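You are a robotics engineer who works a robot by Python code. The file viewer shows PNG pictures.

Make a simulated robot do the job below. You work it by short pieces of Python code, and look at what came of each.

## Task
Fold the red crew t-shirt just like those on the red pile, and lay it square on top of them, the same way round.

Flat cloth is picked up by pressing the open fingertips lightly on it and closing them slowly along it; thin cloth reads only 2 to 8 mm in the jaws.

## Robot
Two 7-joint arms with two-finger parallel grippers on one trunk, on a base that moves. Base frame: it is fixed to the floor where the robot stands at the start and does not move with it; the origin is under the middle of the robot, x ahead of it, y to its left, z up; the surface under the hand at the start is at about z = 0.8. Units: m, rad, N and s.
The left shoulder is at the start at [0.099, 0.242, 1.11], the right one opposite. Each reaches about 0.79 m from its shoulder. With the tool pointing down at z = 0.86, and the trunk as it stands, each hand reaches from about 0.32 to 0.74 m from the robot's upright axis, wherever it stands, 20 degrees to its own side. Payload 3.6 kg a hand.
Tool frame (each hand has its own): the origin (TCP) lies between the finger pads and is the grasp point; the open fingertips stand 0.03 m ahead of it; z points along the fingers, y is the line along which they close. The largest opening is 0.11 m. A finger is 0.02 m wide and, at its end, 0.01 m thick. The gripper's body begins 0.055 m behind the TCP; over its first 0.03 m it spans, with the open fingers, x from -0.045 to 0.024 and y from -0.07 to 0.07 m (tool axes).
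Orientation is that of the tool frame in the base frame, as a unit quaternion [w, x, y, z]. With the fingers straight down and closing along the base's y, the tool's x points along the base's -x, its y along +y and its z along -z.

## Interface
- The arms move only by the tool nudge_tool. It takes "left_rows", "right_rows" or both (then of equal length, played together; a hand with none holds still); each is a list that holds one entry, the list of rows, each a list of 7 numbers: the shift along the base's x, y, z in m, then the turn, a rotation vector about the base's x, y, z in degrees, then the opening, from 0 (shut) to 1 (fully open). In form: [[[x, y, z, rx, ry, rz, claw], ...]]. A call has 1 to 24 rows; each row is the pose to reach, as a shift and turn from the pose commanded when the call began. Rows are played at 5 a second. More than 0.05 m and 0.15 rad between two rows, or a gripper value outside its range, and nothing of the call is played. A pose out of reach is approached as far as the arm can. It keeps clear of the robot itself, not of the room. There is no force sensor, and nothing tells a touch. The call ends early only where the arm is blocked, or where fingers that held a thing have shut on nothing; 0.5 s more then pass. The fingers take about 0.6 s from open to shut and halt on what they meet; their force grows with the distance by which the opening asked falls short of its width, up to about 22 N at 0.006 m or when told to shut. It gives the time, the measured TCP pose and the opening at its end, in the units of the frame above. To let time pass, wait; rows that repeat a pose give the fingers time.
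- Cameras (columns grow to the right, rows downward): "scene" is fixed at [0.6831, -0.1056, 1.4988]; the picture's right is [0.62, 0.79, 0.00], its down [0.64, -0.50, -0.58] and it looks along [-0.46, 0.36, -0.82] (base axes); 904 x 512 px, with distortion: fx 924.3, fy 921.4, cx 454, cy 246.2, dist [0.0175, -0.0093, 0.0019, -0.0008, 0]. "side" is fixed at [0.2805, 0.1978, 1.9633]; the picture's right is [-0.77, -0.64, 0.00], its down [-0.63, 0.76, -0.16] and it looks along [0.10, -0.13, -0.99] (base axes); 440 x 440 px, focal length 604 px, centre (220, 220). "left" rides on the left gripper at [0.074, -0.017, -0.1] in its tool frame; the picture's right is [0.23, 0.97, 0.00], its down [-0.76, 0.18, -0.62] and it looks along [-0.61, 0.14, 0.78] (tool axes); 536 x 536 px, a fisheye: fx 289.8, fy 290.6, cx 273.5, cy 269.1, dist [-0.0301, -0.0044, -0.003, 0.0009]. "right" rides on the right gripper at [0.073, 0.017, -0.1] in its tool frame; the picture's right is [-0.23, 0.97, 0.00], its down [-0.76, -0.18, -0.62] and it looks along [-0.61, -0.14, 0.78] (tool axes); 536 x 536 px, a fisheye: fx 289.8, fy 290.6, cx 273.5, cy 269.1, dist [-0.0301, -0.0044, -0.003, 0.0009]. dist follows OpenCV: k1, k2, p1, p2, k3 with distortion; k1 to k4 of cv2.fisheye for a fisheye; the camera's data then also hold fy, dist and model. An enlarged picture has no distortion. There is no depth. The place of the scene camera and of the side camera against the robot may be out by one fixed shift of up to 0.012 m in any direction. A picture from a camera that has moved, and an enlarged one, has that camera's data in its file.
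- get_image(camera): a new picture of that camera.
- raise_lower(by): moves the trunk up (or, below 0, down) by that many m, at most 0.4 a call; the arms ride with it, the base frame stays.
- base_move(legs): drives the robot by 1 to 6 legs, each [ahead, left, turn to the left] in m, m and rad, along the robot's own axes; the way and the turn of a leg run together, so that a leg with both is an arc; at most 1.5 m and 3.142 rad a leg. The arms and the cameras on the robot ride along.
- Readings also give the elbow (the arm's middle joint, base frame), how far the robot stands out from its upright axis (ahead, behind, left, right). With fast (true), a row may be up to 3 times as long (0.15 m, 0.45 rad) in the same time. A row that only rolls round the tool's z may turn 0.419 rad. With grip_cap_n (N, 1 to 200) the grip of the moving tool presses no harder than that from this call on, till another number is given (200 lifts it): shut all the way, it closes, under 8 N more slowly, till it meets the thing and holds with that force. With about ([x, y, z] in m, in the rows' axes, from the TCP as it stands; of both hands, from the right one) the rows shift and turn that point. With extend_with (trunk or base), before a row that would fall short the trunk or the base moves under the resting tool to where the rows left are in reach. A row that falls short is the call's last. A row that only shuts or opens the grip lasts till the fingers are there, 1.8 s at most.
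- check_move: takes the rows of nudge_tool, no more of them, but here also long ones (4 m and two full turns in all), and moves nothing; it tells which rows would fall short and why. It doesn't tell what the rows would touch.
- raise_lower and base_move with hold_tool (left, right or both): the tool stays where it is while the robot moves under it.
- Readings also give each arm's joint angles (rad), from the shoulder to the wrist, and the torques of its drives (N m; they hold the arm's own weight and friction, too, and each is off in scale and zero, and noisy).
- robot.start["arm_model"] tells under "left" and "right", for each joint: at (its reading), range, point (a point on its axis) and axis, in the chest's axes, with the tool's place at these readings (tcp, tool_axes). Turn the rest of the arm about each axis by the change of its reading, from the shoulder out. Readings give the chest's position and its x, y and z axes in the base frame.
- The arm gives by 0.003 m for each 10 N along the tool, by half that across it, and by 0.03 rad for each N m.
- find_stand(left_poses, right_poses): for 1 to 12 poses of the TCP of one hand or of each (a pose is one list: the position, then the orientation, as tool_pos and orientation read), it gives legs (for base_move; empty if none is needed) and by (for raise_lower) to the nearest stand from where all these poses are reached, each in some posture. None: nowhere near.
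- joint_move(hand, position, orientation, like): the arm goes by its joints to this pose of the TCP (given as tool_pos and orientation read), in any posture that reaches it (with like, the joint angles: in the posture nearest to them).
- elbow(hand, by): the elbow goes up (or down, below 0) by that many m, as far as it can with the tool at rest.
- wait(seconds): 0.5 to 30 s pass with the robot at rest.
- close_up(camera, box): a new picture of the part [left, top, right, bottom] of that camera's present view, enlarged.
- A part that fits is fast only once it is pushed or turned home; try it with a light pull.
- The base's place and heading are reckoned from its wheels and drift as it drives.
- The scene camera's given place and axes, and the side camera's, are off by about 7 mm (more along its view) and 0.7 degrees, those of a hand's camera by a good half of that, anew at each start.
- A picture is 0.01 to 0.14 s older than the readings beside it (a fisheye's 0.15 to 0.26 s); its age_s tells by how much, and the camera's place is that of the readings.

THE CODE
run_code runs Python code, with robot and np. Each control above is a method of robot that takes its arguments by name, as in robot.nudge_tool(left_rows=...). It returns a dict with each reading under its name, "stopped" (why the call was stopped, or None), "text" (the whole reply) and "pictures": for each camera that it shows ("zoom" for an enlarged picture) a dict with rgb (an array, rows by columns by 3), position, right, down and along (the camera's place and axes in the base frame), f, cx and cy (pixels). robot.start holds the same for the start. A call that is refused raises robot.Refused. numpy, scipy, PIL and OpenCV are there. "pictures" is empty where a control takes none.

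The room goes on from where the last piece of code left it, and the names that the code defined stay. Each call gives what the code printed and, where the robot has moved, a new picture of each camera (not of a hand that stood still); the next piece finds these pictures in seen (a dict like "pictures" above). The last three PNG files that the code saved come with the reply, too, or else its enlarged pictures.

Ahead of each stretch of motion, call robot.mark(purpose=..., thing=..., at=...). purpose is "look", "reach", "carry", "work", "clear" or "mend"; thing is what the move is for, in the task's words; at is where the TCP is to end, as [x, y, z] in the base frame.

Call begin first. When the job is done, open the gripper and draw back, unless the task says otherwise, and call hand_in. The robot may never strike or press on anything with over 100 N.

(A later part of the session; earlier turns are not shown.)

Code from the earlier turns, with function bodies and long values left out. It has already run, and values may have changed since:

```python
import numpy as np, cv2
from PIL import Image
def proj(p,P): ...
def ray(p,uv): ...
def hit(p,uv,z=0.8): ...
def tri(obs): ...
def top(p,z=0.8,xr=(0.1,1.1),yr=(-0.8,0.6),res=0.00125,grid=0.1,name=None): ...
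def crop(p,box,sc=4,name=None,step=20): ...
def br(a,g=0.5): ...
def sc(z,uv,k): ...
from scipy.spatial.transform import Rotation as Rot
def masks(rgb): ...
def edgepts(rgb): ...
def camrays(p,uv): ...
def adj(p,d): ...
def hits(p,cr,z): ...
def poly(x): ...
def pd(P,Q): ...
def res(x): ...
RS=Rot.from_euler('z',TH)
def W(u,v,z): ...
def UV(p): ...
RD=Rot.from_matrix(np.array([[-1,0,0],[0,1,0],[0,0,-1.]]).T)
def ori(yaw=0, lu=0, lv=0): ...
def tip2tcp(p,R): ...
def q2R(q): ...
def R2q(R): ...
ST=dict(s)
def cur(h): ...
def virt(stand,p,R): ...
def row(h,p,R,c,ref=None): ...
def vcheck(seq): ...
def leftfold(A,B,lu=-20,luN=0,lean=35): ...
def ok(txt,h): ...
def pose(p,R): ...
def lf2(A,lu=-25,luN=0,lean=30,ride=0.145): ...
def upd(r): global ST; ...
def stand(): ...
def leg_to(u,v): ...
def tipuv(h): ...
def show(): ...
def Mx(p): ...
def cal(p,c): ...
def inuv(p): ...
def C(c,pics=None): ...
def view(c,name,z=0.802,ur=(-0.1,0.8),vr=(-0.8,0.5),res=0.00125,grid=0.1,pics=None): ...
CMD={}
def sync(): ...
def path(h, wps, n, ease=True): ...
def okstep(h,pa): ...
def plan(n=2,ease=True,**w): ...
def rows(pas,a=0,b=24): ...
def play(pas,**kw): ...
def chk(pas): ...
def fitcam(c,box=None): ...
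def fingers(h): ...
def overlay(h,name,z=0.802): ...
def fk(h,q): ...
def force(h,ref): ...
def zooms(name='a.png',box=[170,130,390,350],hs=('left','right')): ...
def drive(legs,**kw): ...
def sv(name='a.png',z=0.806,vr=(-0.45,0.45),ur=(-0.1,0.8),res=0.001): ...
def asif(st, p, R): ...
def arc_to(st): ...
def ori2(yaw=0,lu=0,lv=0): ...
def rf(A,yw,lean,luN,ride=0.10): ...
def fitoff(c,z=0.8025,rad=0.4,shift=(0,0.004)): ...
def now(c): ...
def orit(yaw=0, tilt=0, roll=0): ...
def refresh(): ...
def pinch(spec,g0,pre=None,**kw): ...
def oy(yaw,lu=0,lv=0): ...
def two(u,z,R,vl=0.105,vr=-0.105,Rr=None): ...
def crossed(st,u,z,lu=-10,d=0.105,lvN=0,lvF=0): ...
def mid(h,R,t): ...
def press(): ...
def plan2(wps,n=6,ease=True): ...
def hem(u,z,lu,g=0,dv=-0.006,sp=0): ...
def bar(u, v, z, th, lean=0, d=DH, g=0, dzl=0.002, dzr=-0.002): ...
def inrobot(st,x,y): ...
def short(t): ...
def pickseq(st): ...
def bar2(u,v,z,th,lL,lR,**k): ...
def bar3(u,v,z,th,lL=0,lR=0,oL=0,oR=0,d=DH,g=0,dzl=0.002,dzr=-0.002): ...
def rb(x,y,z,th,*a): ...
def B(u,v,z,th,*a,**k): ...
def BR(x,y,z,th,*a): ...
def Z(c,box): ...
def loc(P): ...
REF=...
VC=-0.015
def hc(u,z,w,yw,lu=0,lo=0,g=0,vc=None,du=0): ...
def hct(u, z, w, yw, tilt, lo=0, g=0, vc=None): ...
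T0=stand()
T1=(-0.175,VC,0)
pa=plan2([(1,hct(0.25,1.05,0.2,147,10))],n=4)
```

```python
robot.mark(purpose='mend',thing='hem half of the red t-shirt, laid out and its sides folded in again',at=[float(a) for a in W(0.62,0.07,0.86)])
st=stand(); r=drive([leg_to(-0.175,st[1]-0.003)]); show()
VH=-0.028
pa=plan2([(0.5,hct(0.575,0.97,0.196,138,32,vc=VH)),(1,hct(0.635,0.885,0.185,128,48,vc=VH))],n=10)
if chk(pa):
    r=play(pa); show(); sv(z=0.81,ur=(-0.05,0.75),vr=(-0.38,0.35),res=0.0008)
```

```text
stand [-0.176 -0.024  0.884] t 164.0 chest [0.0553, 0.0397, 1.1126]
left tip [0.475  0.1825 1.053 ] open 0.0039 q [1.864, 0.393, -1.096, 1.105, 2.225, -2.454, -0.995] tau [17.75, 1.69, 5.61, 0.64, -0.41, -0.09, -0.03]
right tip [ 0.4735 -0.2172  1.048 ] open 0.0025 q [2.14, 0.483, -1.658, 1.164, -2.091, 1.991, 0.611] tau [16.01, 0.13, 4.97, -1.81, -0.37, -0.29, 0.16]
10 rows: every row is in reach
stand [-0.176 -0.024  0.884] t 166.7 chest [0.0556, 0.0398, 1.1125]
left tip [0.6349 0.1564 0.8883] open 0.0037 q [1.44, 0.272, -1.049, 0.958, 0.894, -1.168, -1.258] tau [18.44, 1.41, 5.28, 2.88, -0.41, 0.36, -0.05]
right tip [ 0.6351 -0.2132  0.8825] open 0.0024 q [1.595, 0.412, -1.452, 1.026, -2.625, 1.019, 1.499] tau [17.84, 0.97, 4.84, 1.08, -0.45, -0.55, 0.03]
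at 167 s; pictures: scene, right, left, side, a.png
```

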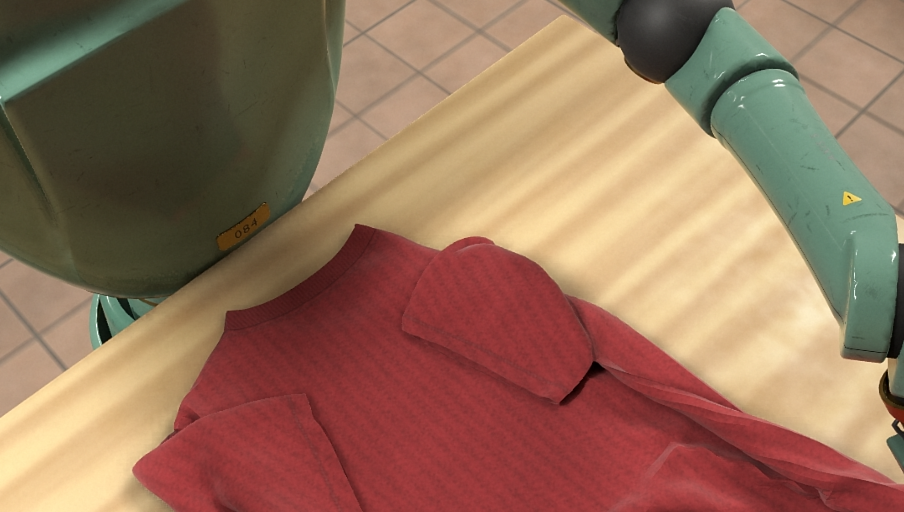

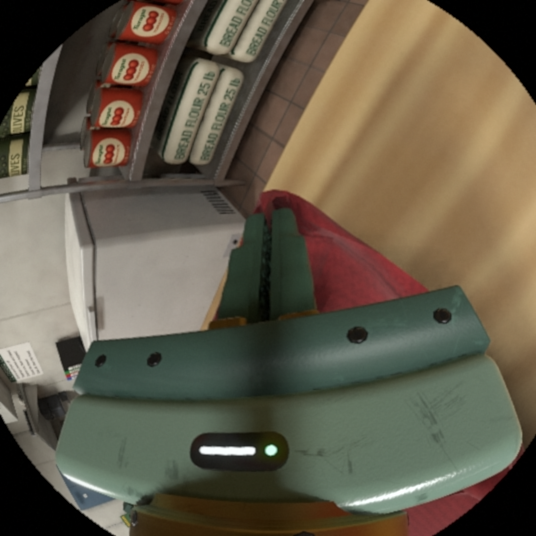

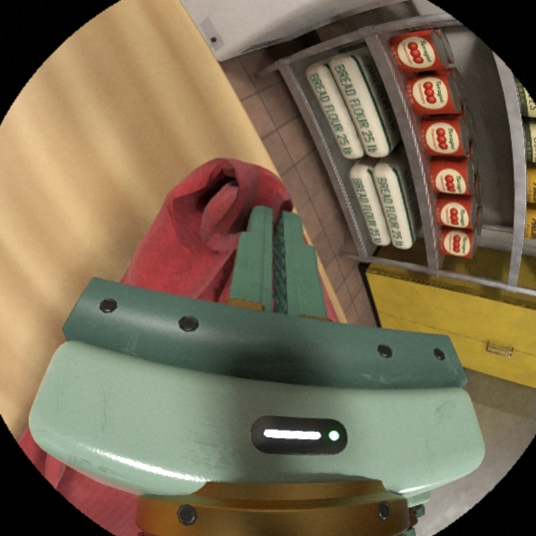

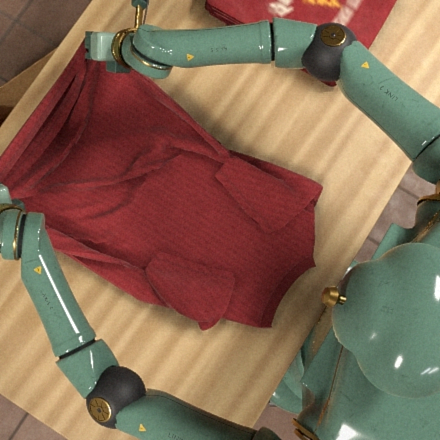

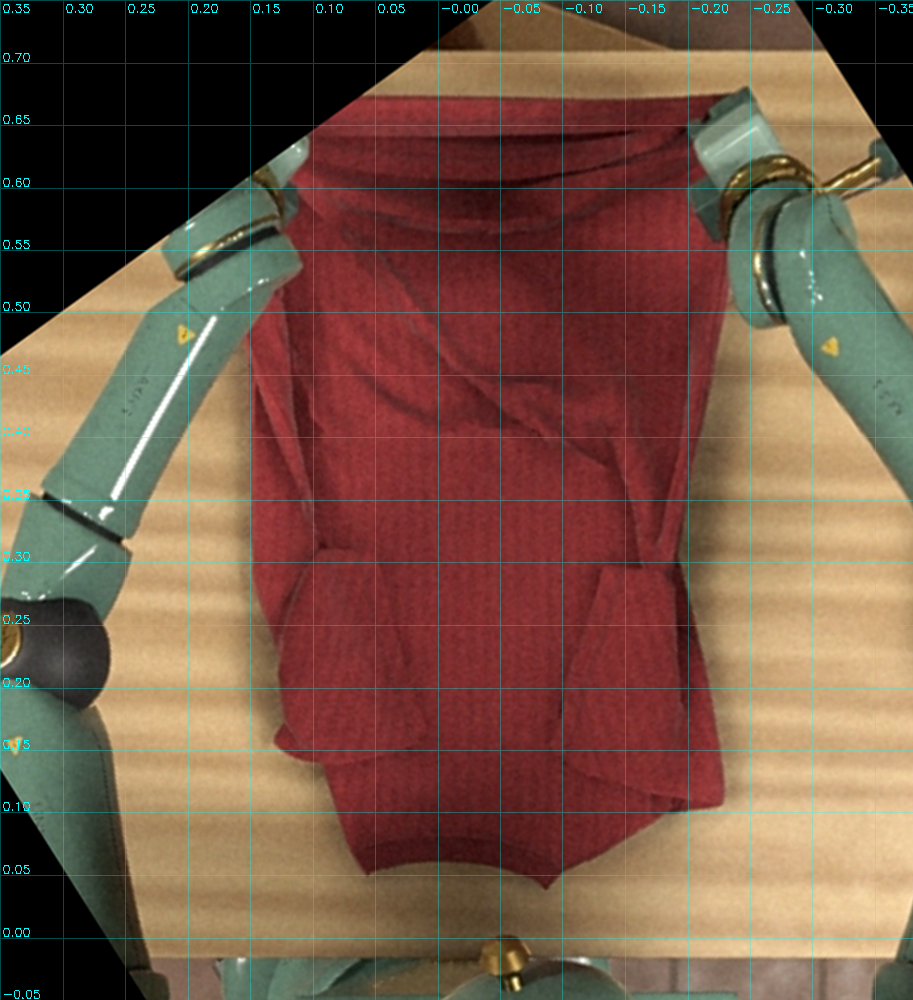

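```python
VH=-0.026
pa=plan2([(0.5,hct(0.64,0.845,0.198,150,48,vc=VH)),(0.7,hct(0.641,0.838,0.2,155,48,g=0.012,vc=VH)),(1,hct(0.641,0.84,0.205,155,48,g=0.036,vc=VH))],n=8,ease=False)
if chk(pa):
    r=play(pa)
    pa=plan2([(0.35,hct(0.625,0.90,0.225,155,42,g=0.036,vc=VH)),(1,hct(0.33,0.98,0.33,165,10,g=0.036,vc=VH))],n=12)
    if chk(pa):
        r=play(pa); show(); sv(z=0.808,ur=(-0.05,0.75),vr=(-0.38,0.35),res=0.0008)
```

```text
8 rows: every row is in reach
14 rows: every row is in reach
stand [-0.176 -0.024  0.884] t 172.5 chest [0.0552, 0.0397, 1.1143]
left tip [0.3303 0.3041 0.9833] open 0.036 q [1.712, 1.082, -1.173, 1.925, 2.302, -2.211, -1.293] tau [12.23, 1.09, 6.78, -1.06, 0.01, 0.0, -0.05]
right tip [ 0.3301 -0.3553  0.9782] open 0.0364 q [2.157, 1.176, -1.735, 1.95, -2.105, 1.89, 0.433] tau [10.26, -3.1, 5.71, -1.84, -0.12, -0.08, 0.02]
at 173 s; pictures: scene, right, left, side, a.png
```

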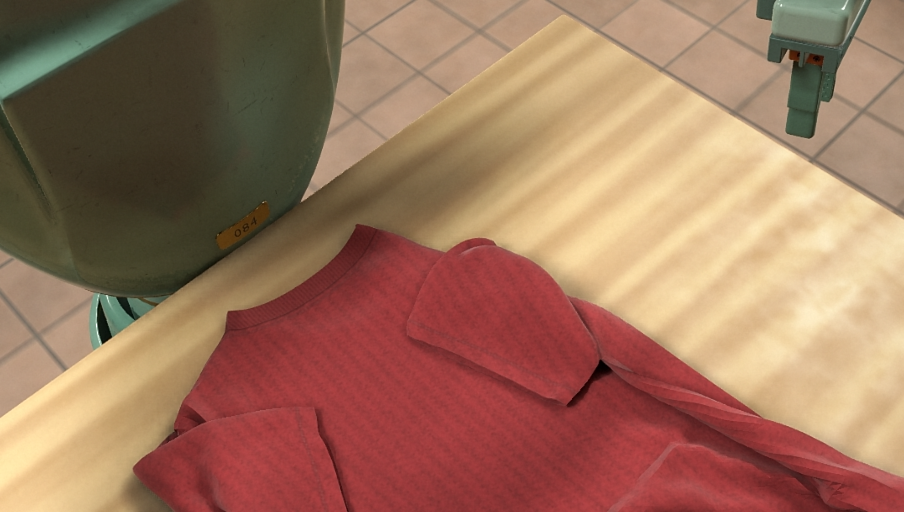

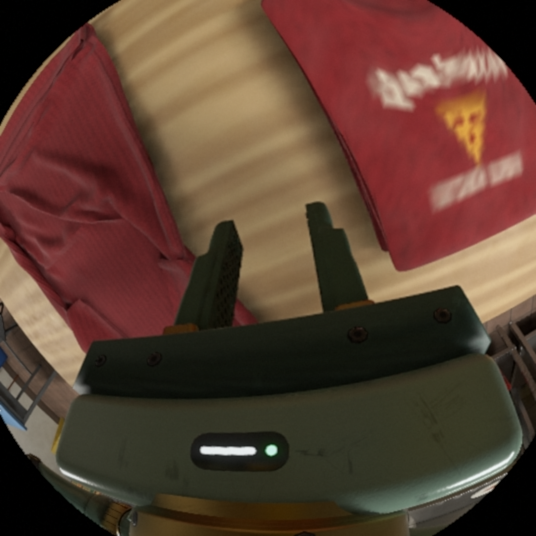

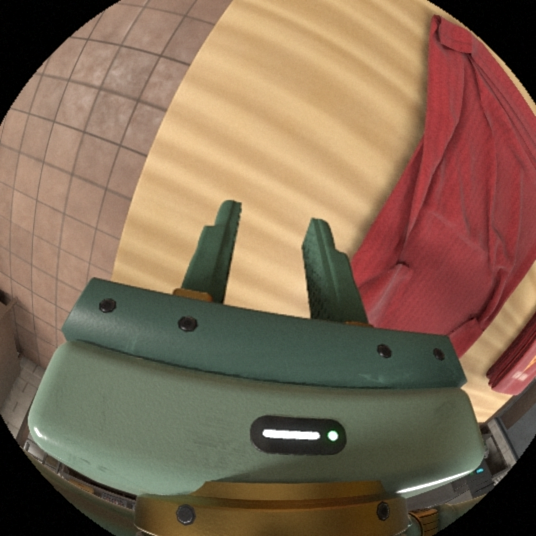

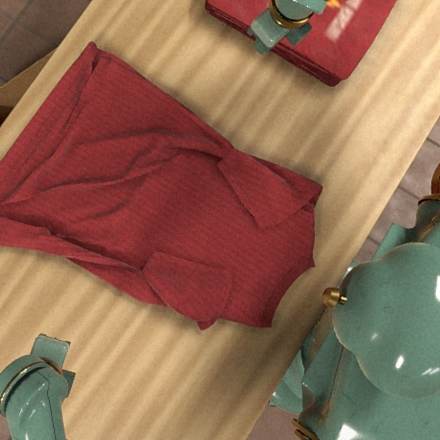

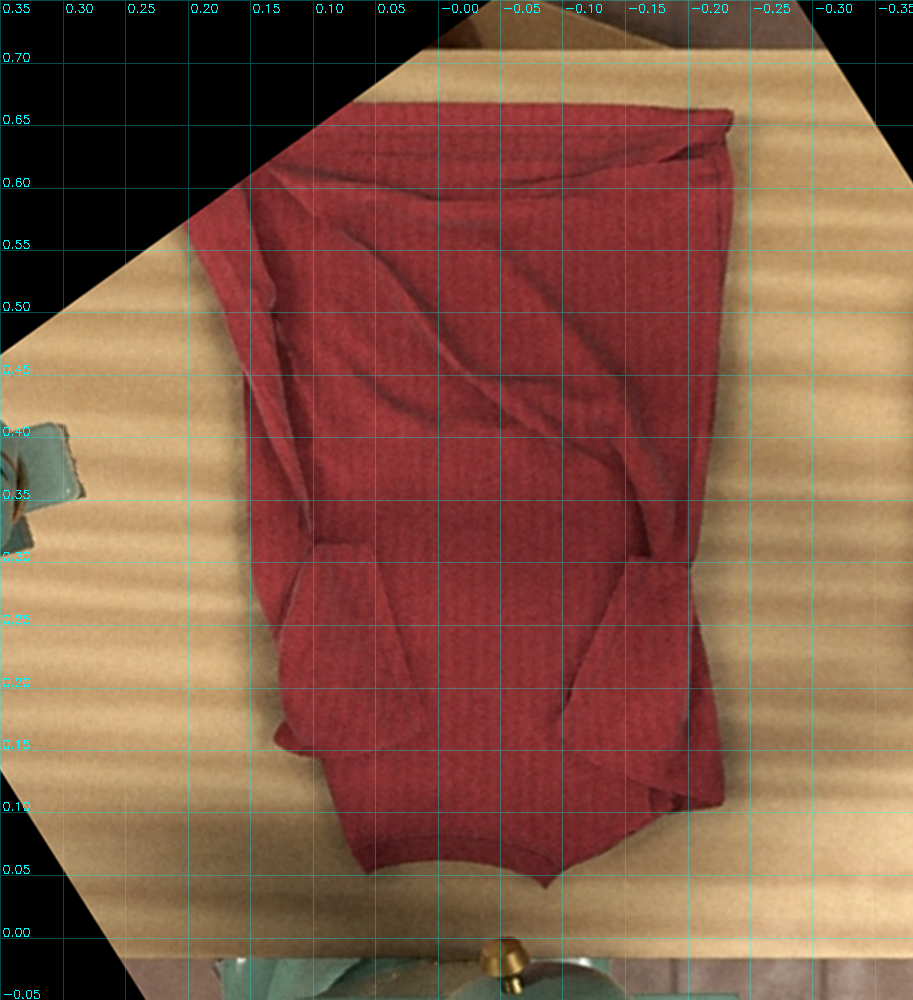

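```python
S=now('scene');SD=now('side')
print('L tip',tri([(S,(407,336)),(SD,(235,272))]),'R tip',tri([(S,(315,407)),(SD,(263,228))]))
T2=(-0.33,0.0,0)
robot.mark(purpose='mend',thing='sleeve tips of the red t-shirt, to open them out',at=[float(a) for a in W(0.19,0.03,0.84)])
r=drive([arc_to(T2)])
pa=plan(n=12,left=[(0.75,(0.19,0.045,0.88),oy(-98),0.036),(1,(0.188,0.034,0.845),oy(-92),0.036)],right=[(0.75,(0.182,-0.135,0.88),oy(98),0.036),(1,(0.18,-0.122,0.845),oy(92),0.036)])
if chk(pa):
    r=play(pa); show(); refresh(); REF=dict(ST)
    Image.fromarray(np.hstack([overlay('left',None,0.815),overlay('right',None,0.812)])).save('a.png')
```

```text
L tip (array([0.16577618, 0.00839071, 0.79650864]), [np.float64(0.00504490854012574), np.float64(0.005044908540125727)]) R tip (array([ 0.16422517, -0.09340503,  0.8021262 ]), [np.float64(0.003935550895221103), np.float64(0.003935550895221111)])
15 rows: every row is in reach
stand [-0.332 -0.    -0.09 ] t 177.8 chest [-0.1001, 0.0436, 1.1144]
left tip [0.1885 0.0344 0.8444] open 0.036 q [1.733, 0.278, -1.634, 1.546, 2.082, -1.801, 0.232] tau [15.97, 0.95, 7.35, -0.08, 0.01, 0.11, -0.08]
right tip [ 0.18   -0.1222  0.8445] open 0.0364 q [1.662, 0.55, -1.545, 1.747, -2.286, 1.883, 2.128] tau [14.25, 0.58, 6.13, 0.28, 0.0, 0.0, 0.03]
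at 178 s; pictures: scene, right, left, side, a.png
```

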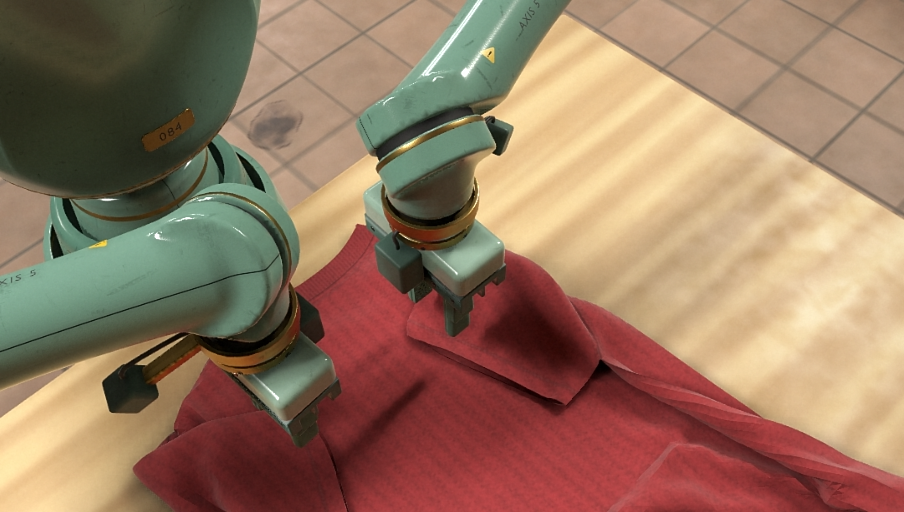

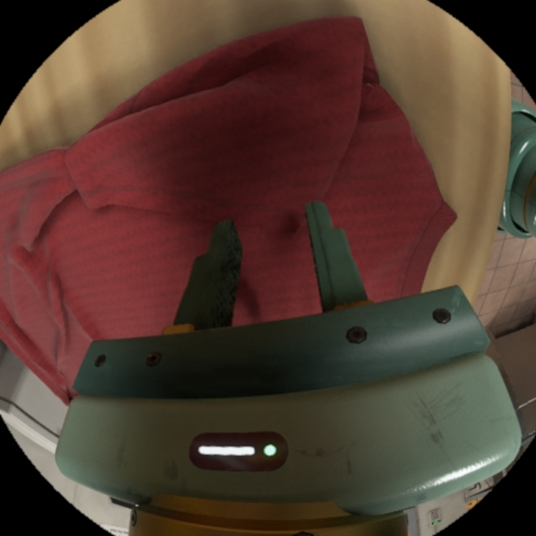

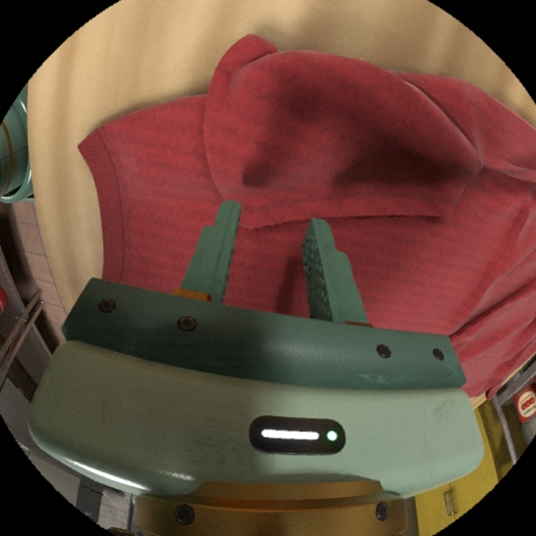

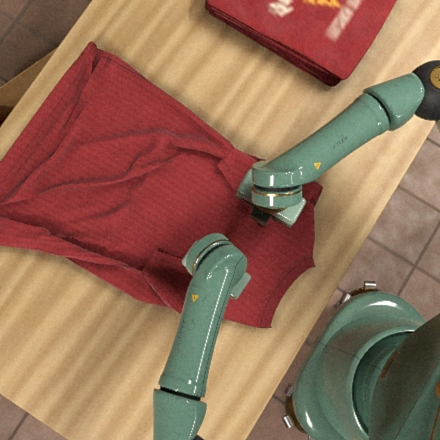

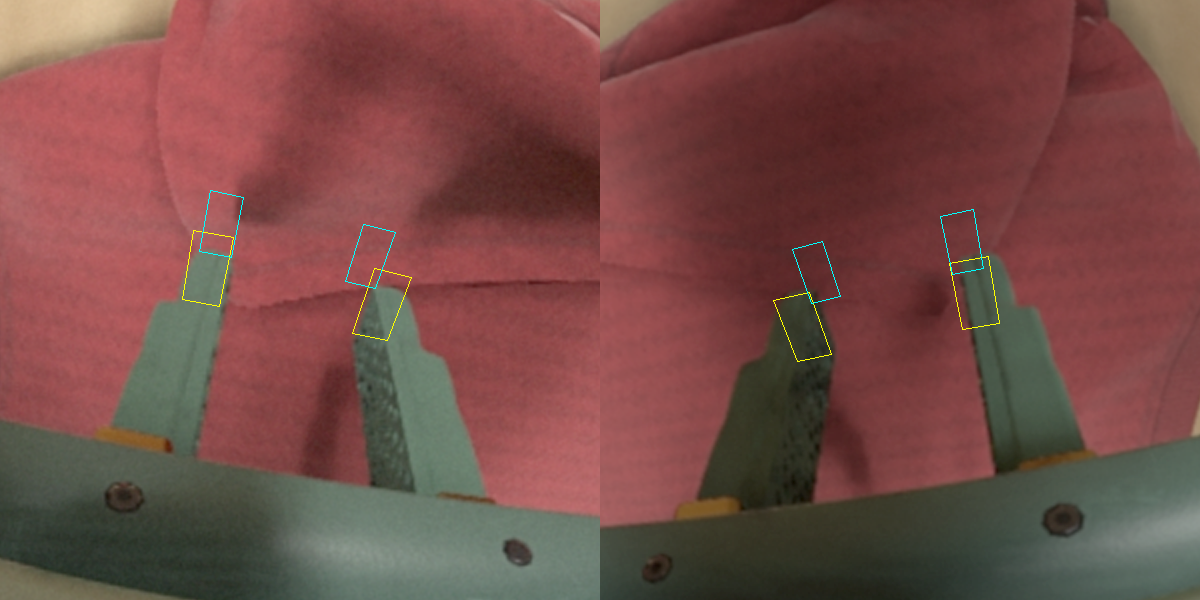

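```python
pa=plan(n=4,left=[(1,(0.186,0.040,0.807),oy(-92),0.036)],right=[(1,(0.18,-0.127,0.8035),oy(92),0.036)])
r=play(pa); pr=press(); print([force(h,REF) for h in('left','right')],pr)
r=pinch({'left':(0,0,0),'right':(0,0,0)},0.036,pre={h:float(np.clip(pr[h]-0.0023,-0.002,0.005)) for h in pr}); show(); print([force(h,REF) for h in('left','right')],press()); zooms()
```

```text
[array([ 0.3, -0. ,  7.1]), array([0.1, 0.3, 5.3])] {'left': 0.0027, 'right': 0.0009}
stand [-0.332 -0.    -0.09 ] t 187.6 chest [-0.1011, 0.0439, 1.1148]
left tip [0.1863 0.0397 0.8098] open 0.0081 q [1.662, 0.288, -1.651, 1.546, 1.984, -1.751, 0.209] tau [12.79, 0.92, 4.98, -0.23, 0.14, -0.08, -0.09]
right tip [ 0.1803 -0.1271  0.8041] open 0.0034 q [1.593, 0.557, -1.583, 1.728, -2.316, 1.784, 2.155] tau [11.22, 0.48, 3.92, 0.39, -0.02, 0.15, 0.06]
[array([ 0.9, -1. ,  6.7]), array([0.5, 0.3, 6.7])] {'left': 0.0024, 'right': 0.002}
at 188 s; pictures: scene, right, left, side, a.png
```

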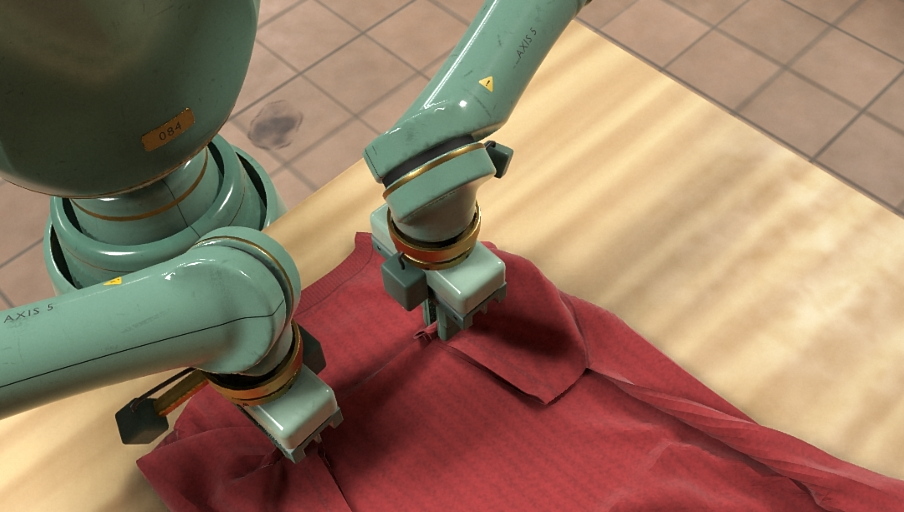

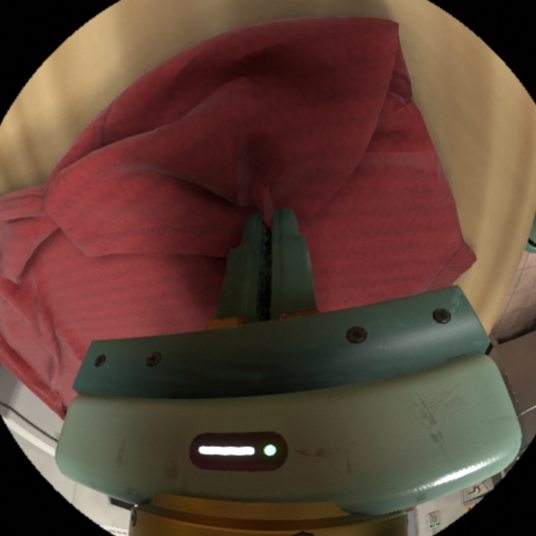

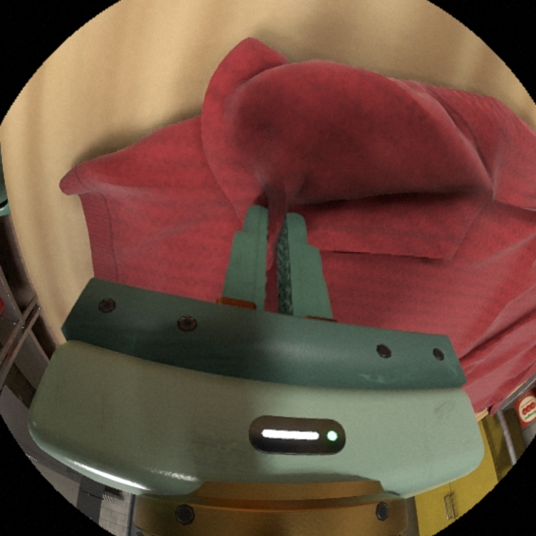

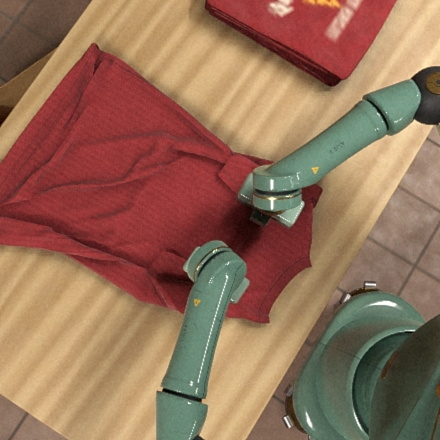

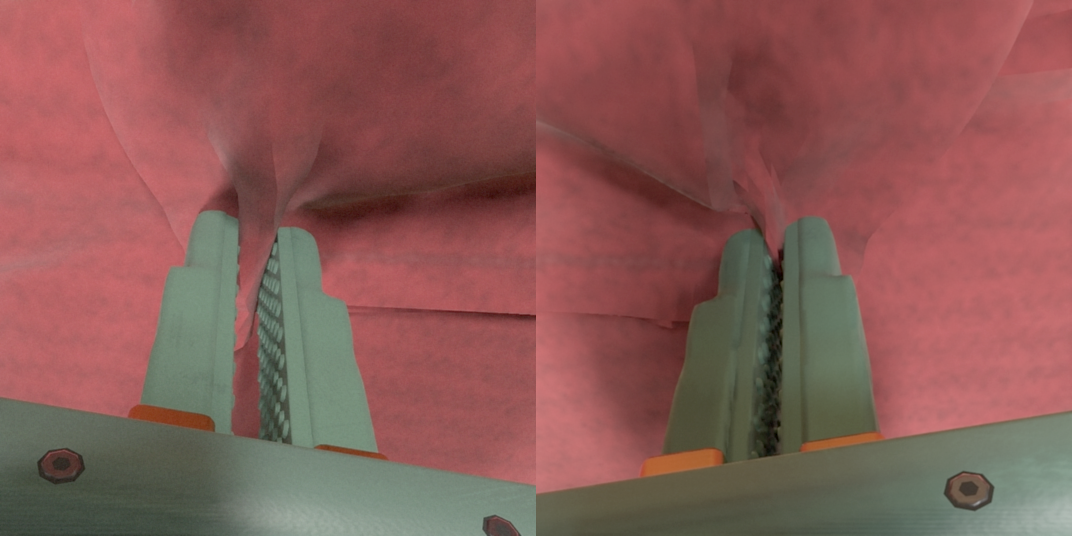

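```python
pa=plan(n=4,left=[(1,(0.186,0.05,0.85),oy(-92),0)],right=[(1,(0.18,-0.137,0.845),oy(92),0)])
r=play(pa); show(); zooms(box=[120,90,420,390])
Image.fromarray(br(robot.close_up(camera='scene',box=[230,250,560,490])['pictures']['zoom']['rgb'],0.7)).save('b.png')
```

```text
stand [-0.332 -0.    -0.09 ] t 189.5 chest [-0.1001, 0.0437, 1.1146]
left tip [0.1868 0.0495 0.8496] open 0.0076 q [1.745, 0.325, -1.637, 1.595, 2.089, -1.808, 0.237] tau [15.31, 0.16, 7.31, -0.44, 0.11, 0.04, -0.11]
right tip [ 0.1804 -0.1366  0.8438] open 0.0033 q [1.674, 0.592, -1.562, 1.77, -2.272, 1.857, 2.119] tau [13.57, -0.11, 5.97, 0.14, -0.05, -0.02, 0.09]
at 190 s; pictures: scene, right, left, side, a.png, b.png
```

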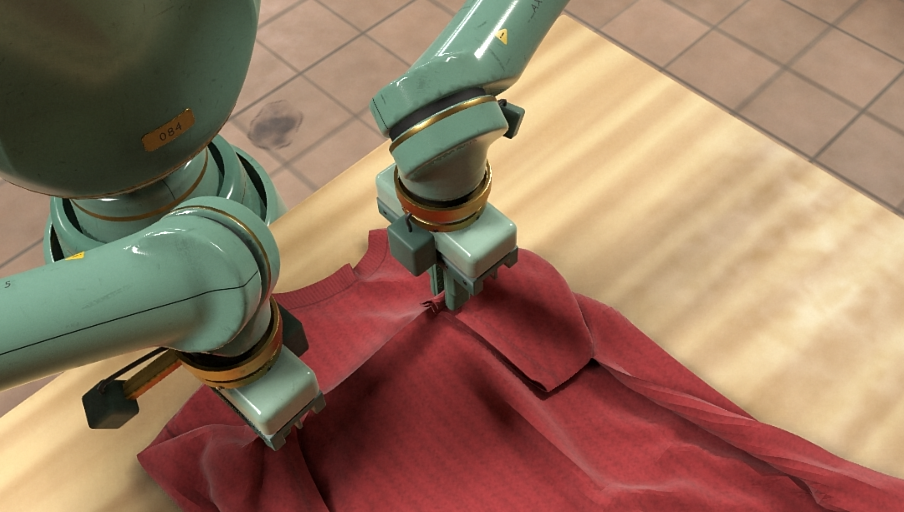

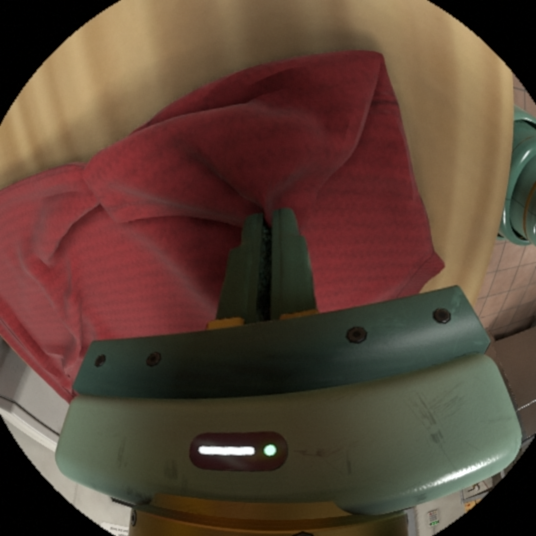

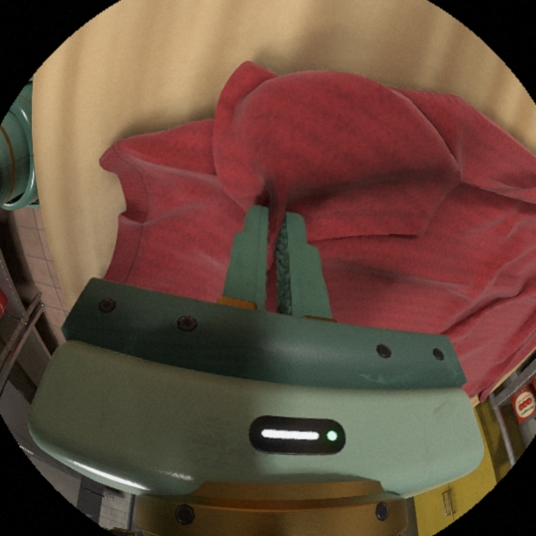

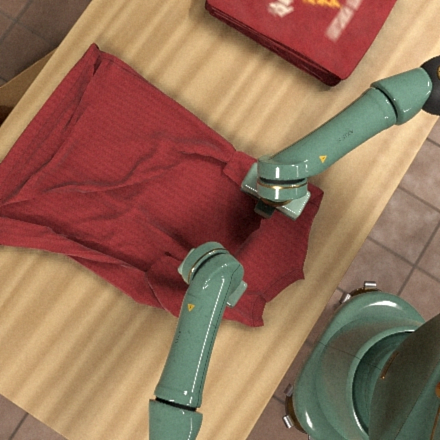

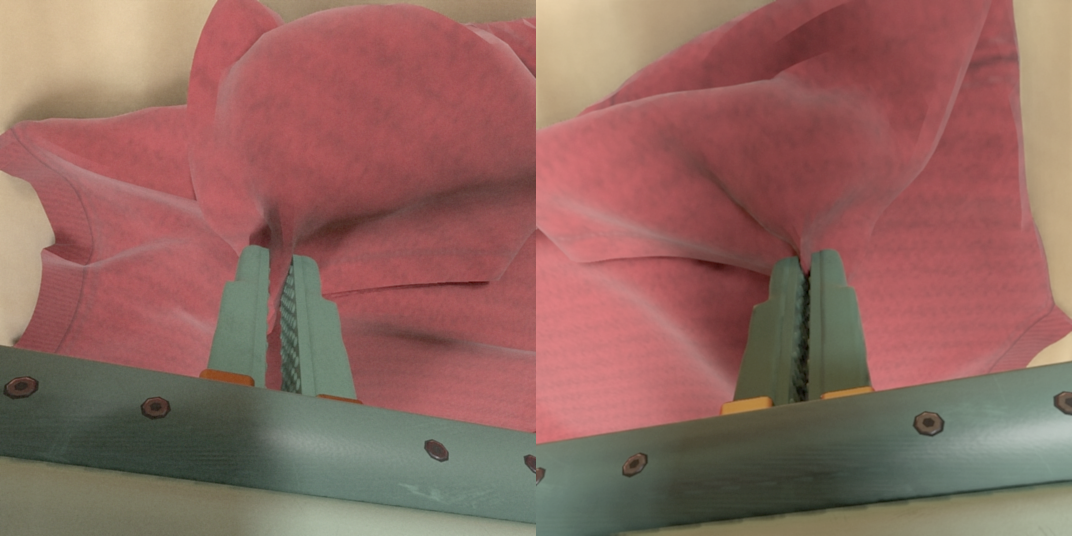

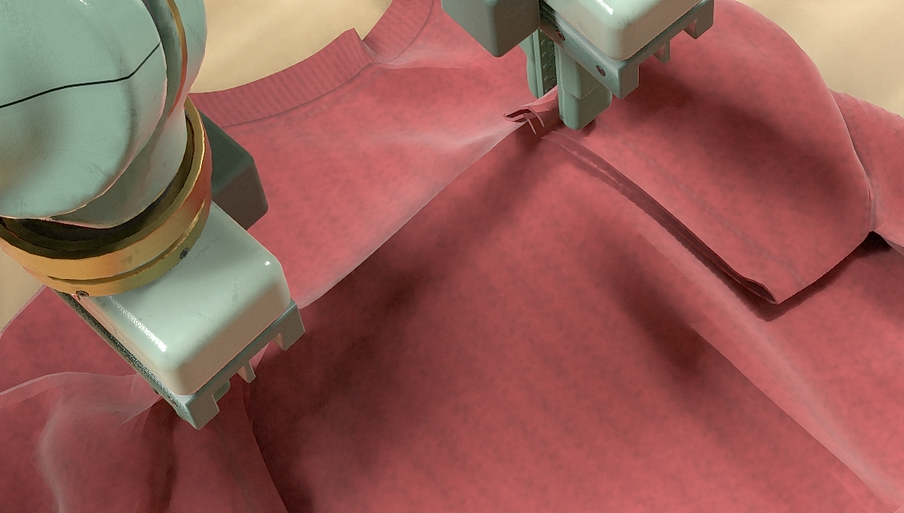

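```python
p0,R0=CMD['left']
r=play({'left':[(p0,R0,0.016/0.11)]*3}); show(); zooms(box=[120,90,420,390])
Image.fromarray(br(robot.close_up(camera='scene',box=[330,220,630,420])['pictures']['zoom']['rgb'],0.7)).save('b.png')
```

```text
stand [-0.332 -0.    -0.09 ] t 190.5 chest [-0.1002, 0.0438, 1.1146]
left tip [0.1862 0.0495 0.8496] open 0.0156 q [1.744, 0.332, -1.634, 1.604, 2.08, -1.801, 0.239] tau [15.68, 0.43, 7.29, -0.39, 0.04, 0.09, -0.1]
right tip [ 0.1812 -0.1367  0.8442] open 0.0033 q [1.674, 0.592, -1.562, 1.766, -2.271, 1.859, 2.117] tau [13.77, 0.64, 5.91, 0.37, -0.08, -0.03, 0.04]
at 191 s; pictures: scene, left, side, a.png, b.png
```

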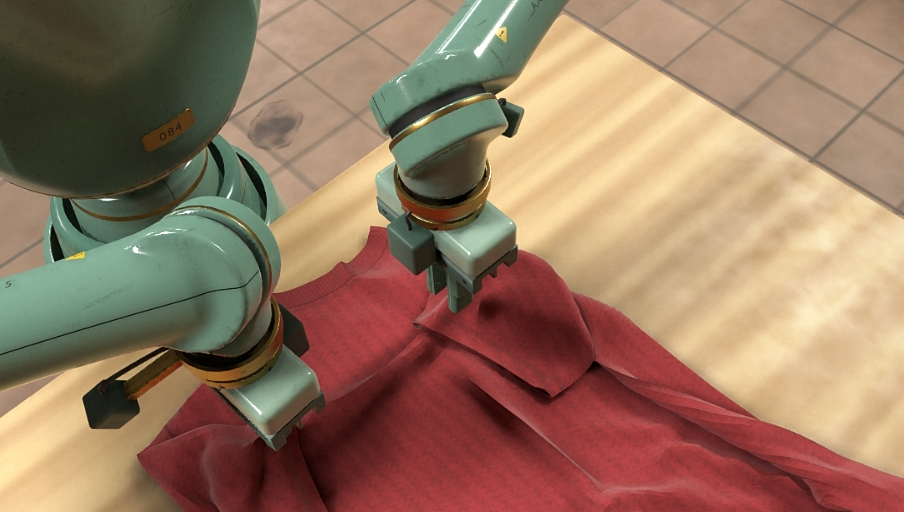

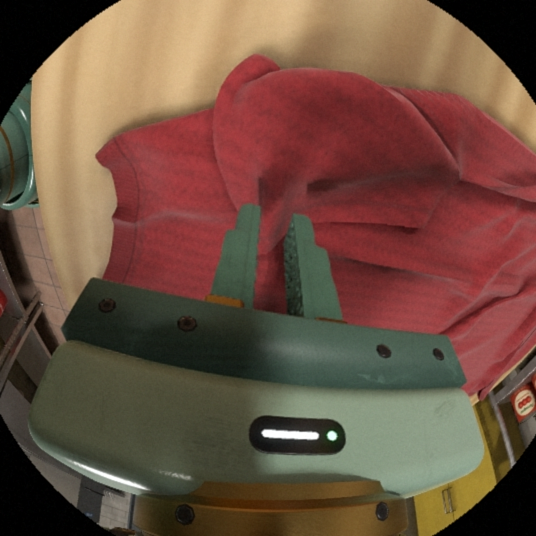

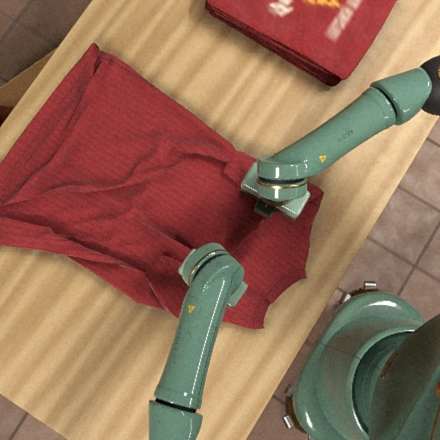

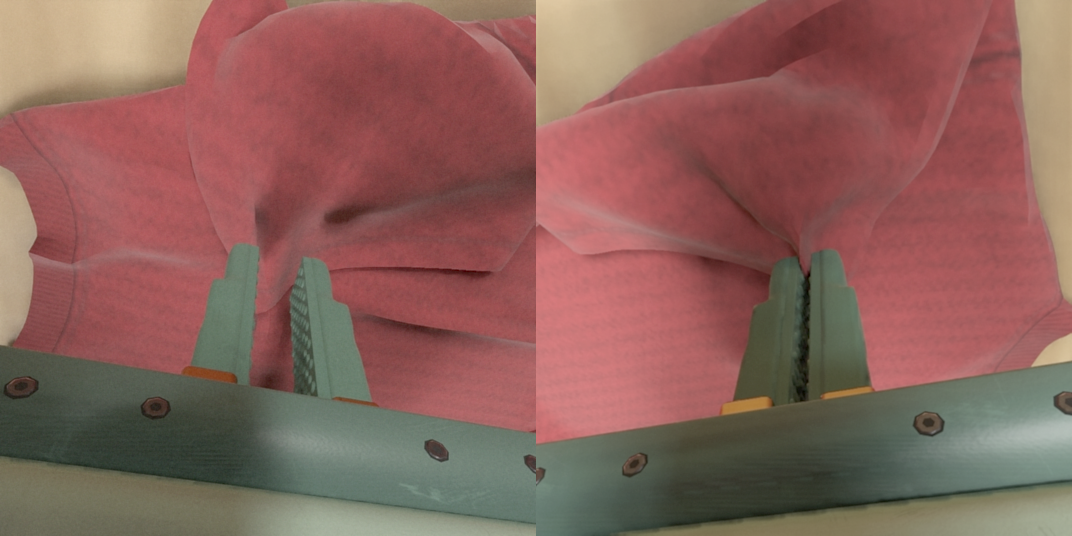

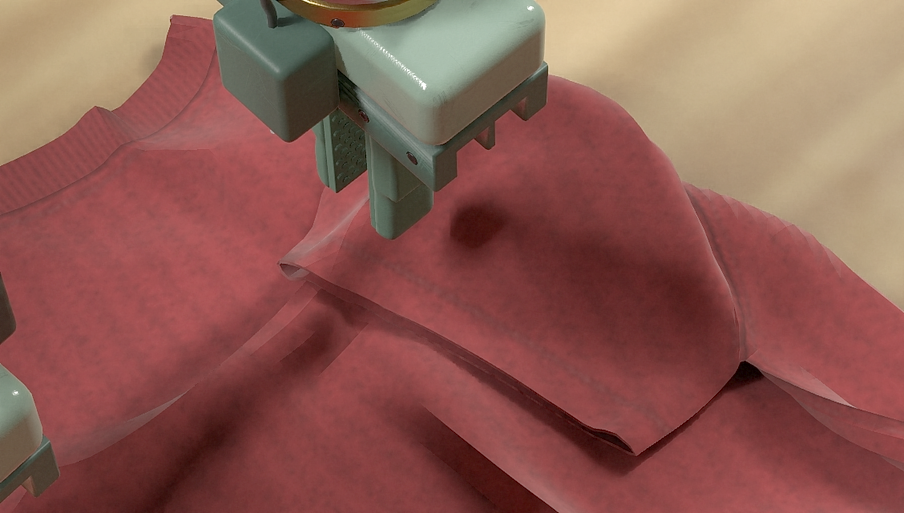

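```python
show()
```

```text
stand [-0.332 -0.    -0.09 ] t 190.5 chest [-0.1002, 0.0438, 1.1146]
left tip [0.1862 0.0495 0.8496] open 0.0156 q [1.744, 0.332, -1.634, 1.604, 2.08, -1.801, 0.239] tau [15.68, 0.43, 7.29, -0.39, 0.04, 0.09, -0.1]
right tip [ 0.1812 -0.1367  0.8442] open 0.0033 q [1.674, 0.592, -1.562, 1.766, -2.271, 1.859, 2.117] tau [13.77, 0.64, 5.91, 0.37, -0.08, -0.03, 0.04]
at 191 s; pictures: none, as the robot has not moved
```

```python
refresh()
sv('a.png',z=0.81,vr=(-0.45,0.45),ur=(-0.1,0.8),res=0.001)
from PIL import Image
Image.fromarray(robot.get_image(camera='scene')['pictures']['scene']['rgb']).save('b.png')
overlay('left','c.png',0.81)
```

```text
at 191 s; pictures: a.png, b.png, c.png
```

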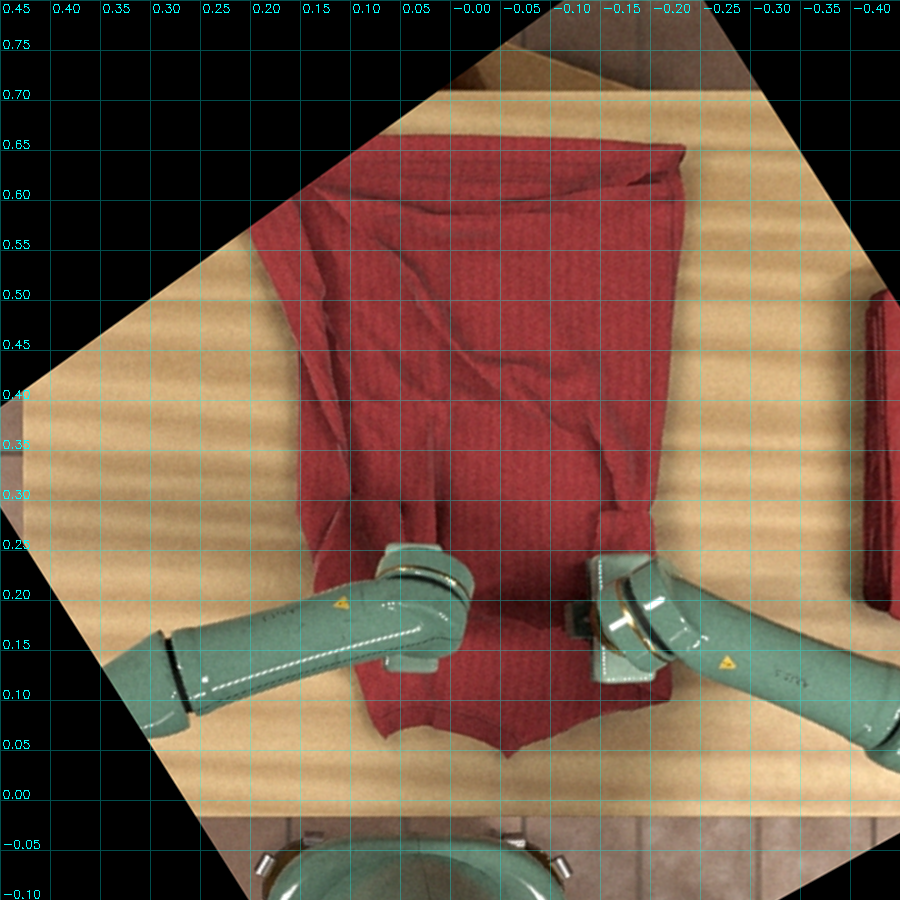

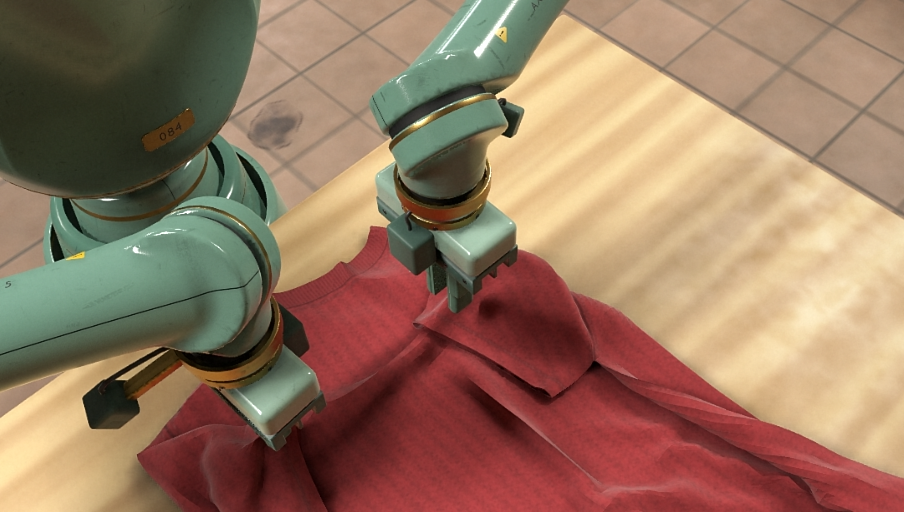

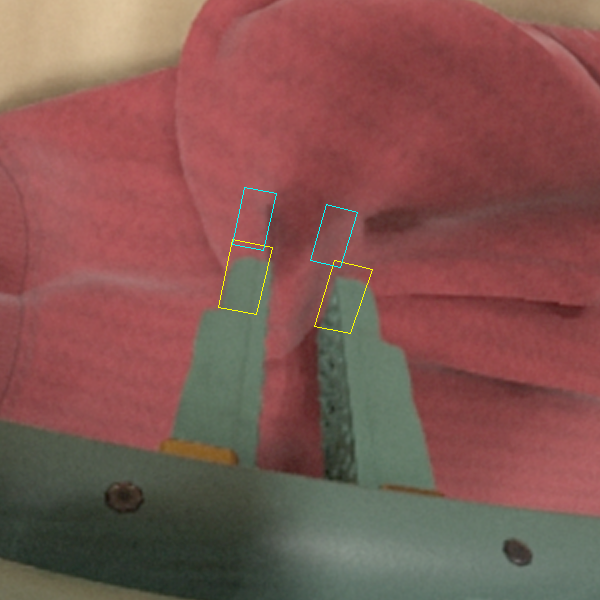

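```python
z=robot.close_up(camera='scene',box=[380,220,660,440])['pictures']['zoom']
Image.fromarray(br(z['rgb'],0.7)).save('a.png')
Image.fromarray(cv2.resize(br(seen['left']['rgb'],0.7),None,fx=1.8,fy=1.8,interpolation=cv2.INTER_CUBIC)).save('b.png')
Image.fromarray(cv2.resize(br(seen['right']['rgb'],0.7),None,fx=1.8,fy=1.8,interpolation=cv2.INTER_CUBIC)).save('c.png')
print(z['rgb'].shape)
```

```text
(513, 904, 3)
at 191 s; pictures: a.png, b.png, c.png
```

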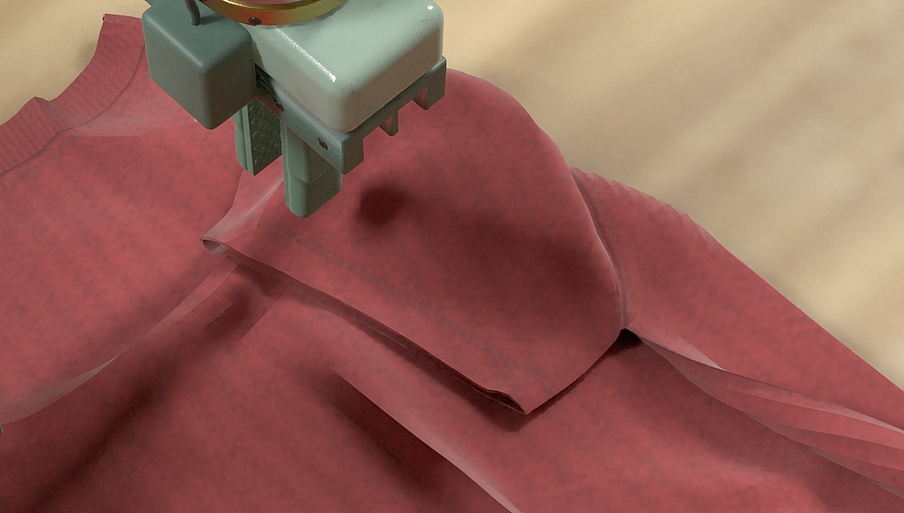

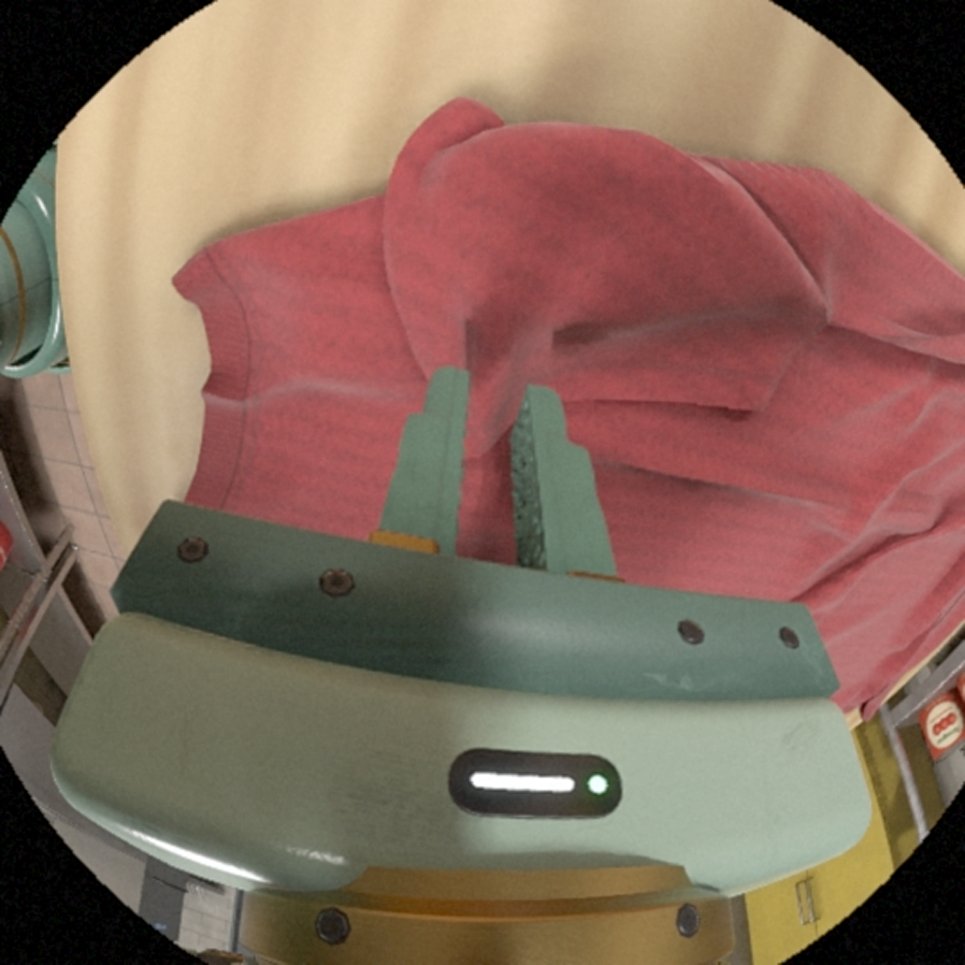

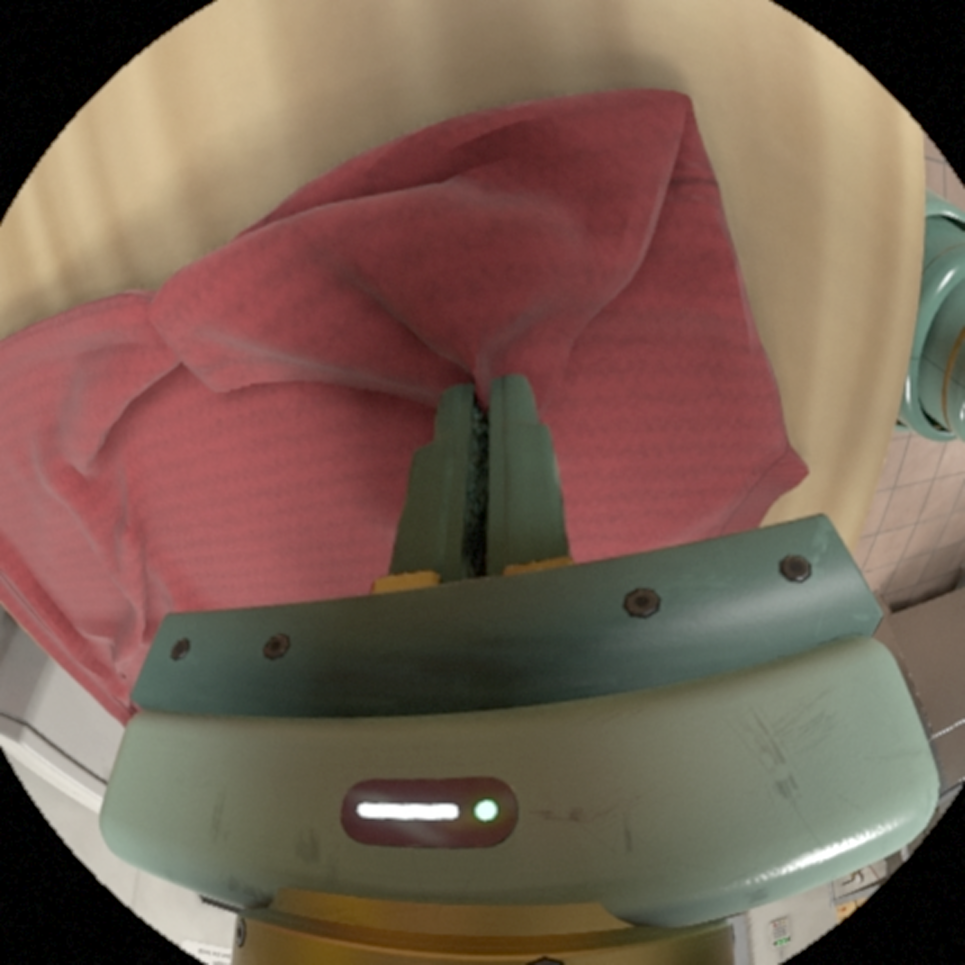

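```python
zs=C('scene',{'scene':z}); L=C('left')
for nm,a,b in [('upper corner',(203,240),(468,456)),('lower corner',(528,413),(753,410)),('armpit',(622,328),(826,322)),('collar tip',(104,16),(172,280))]:
    print(nm,tri([(zs,a),(L,np.array(b)/1.8)]))
zl=robot.close_up(camera='left',box=[190,130,370,310])['pictures']['zoom']
Image.fromarray(br(zl['rgb'],0.7)).save('a.png')
z2=robot.close_up(camera='scene',box=[400,260,520,370])['pictures']['zoom']
Image.fromarray(br(z2['rgb'],0.7)).save('b.png')
```

```text
upper corner (array([0.18326451, 0.0126739 , 0.83223008]), [np.float64(0.003131433479967144), np.float64(0.003131433479967118)])
lower corner (array([0.30137527, 0.04856451, 0.80917169]), [np.float64(0.00414004739023347), np.float64(0.004140047390233356)])
armpit (array([0.30748464, 0.09560974, 0.81829183]), [np.float64(0.001544045154466924), np.float64(0.001544045154466862)])
collar tip (array([0.06877325, 0.0612883 , 0.8176002 ]), [np.float64(0.00036495137641338486), np.float64(0.00036495137641341457)])
at 191 s; pictures: a.png, b.png
```

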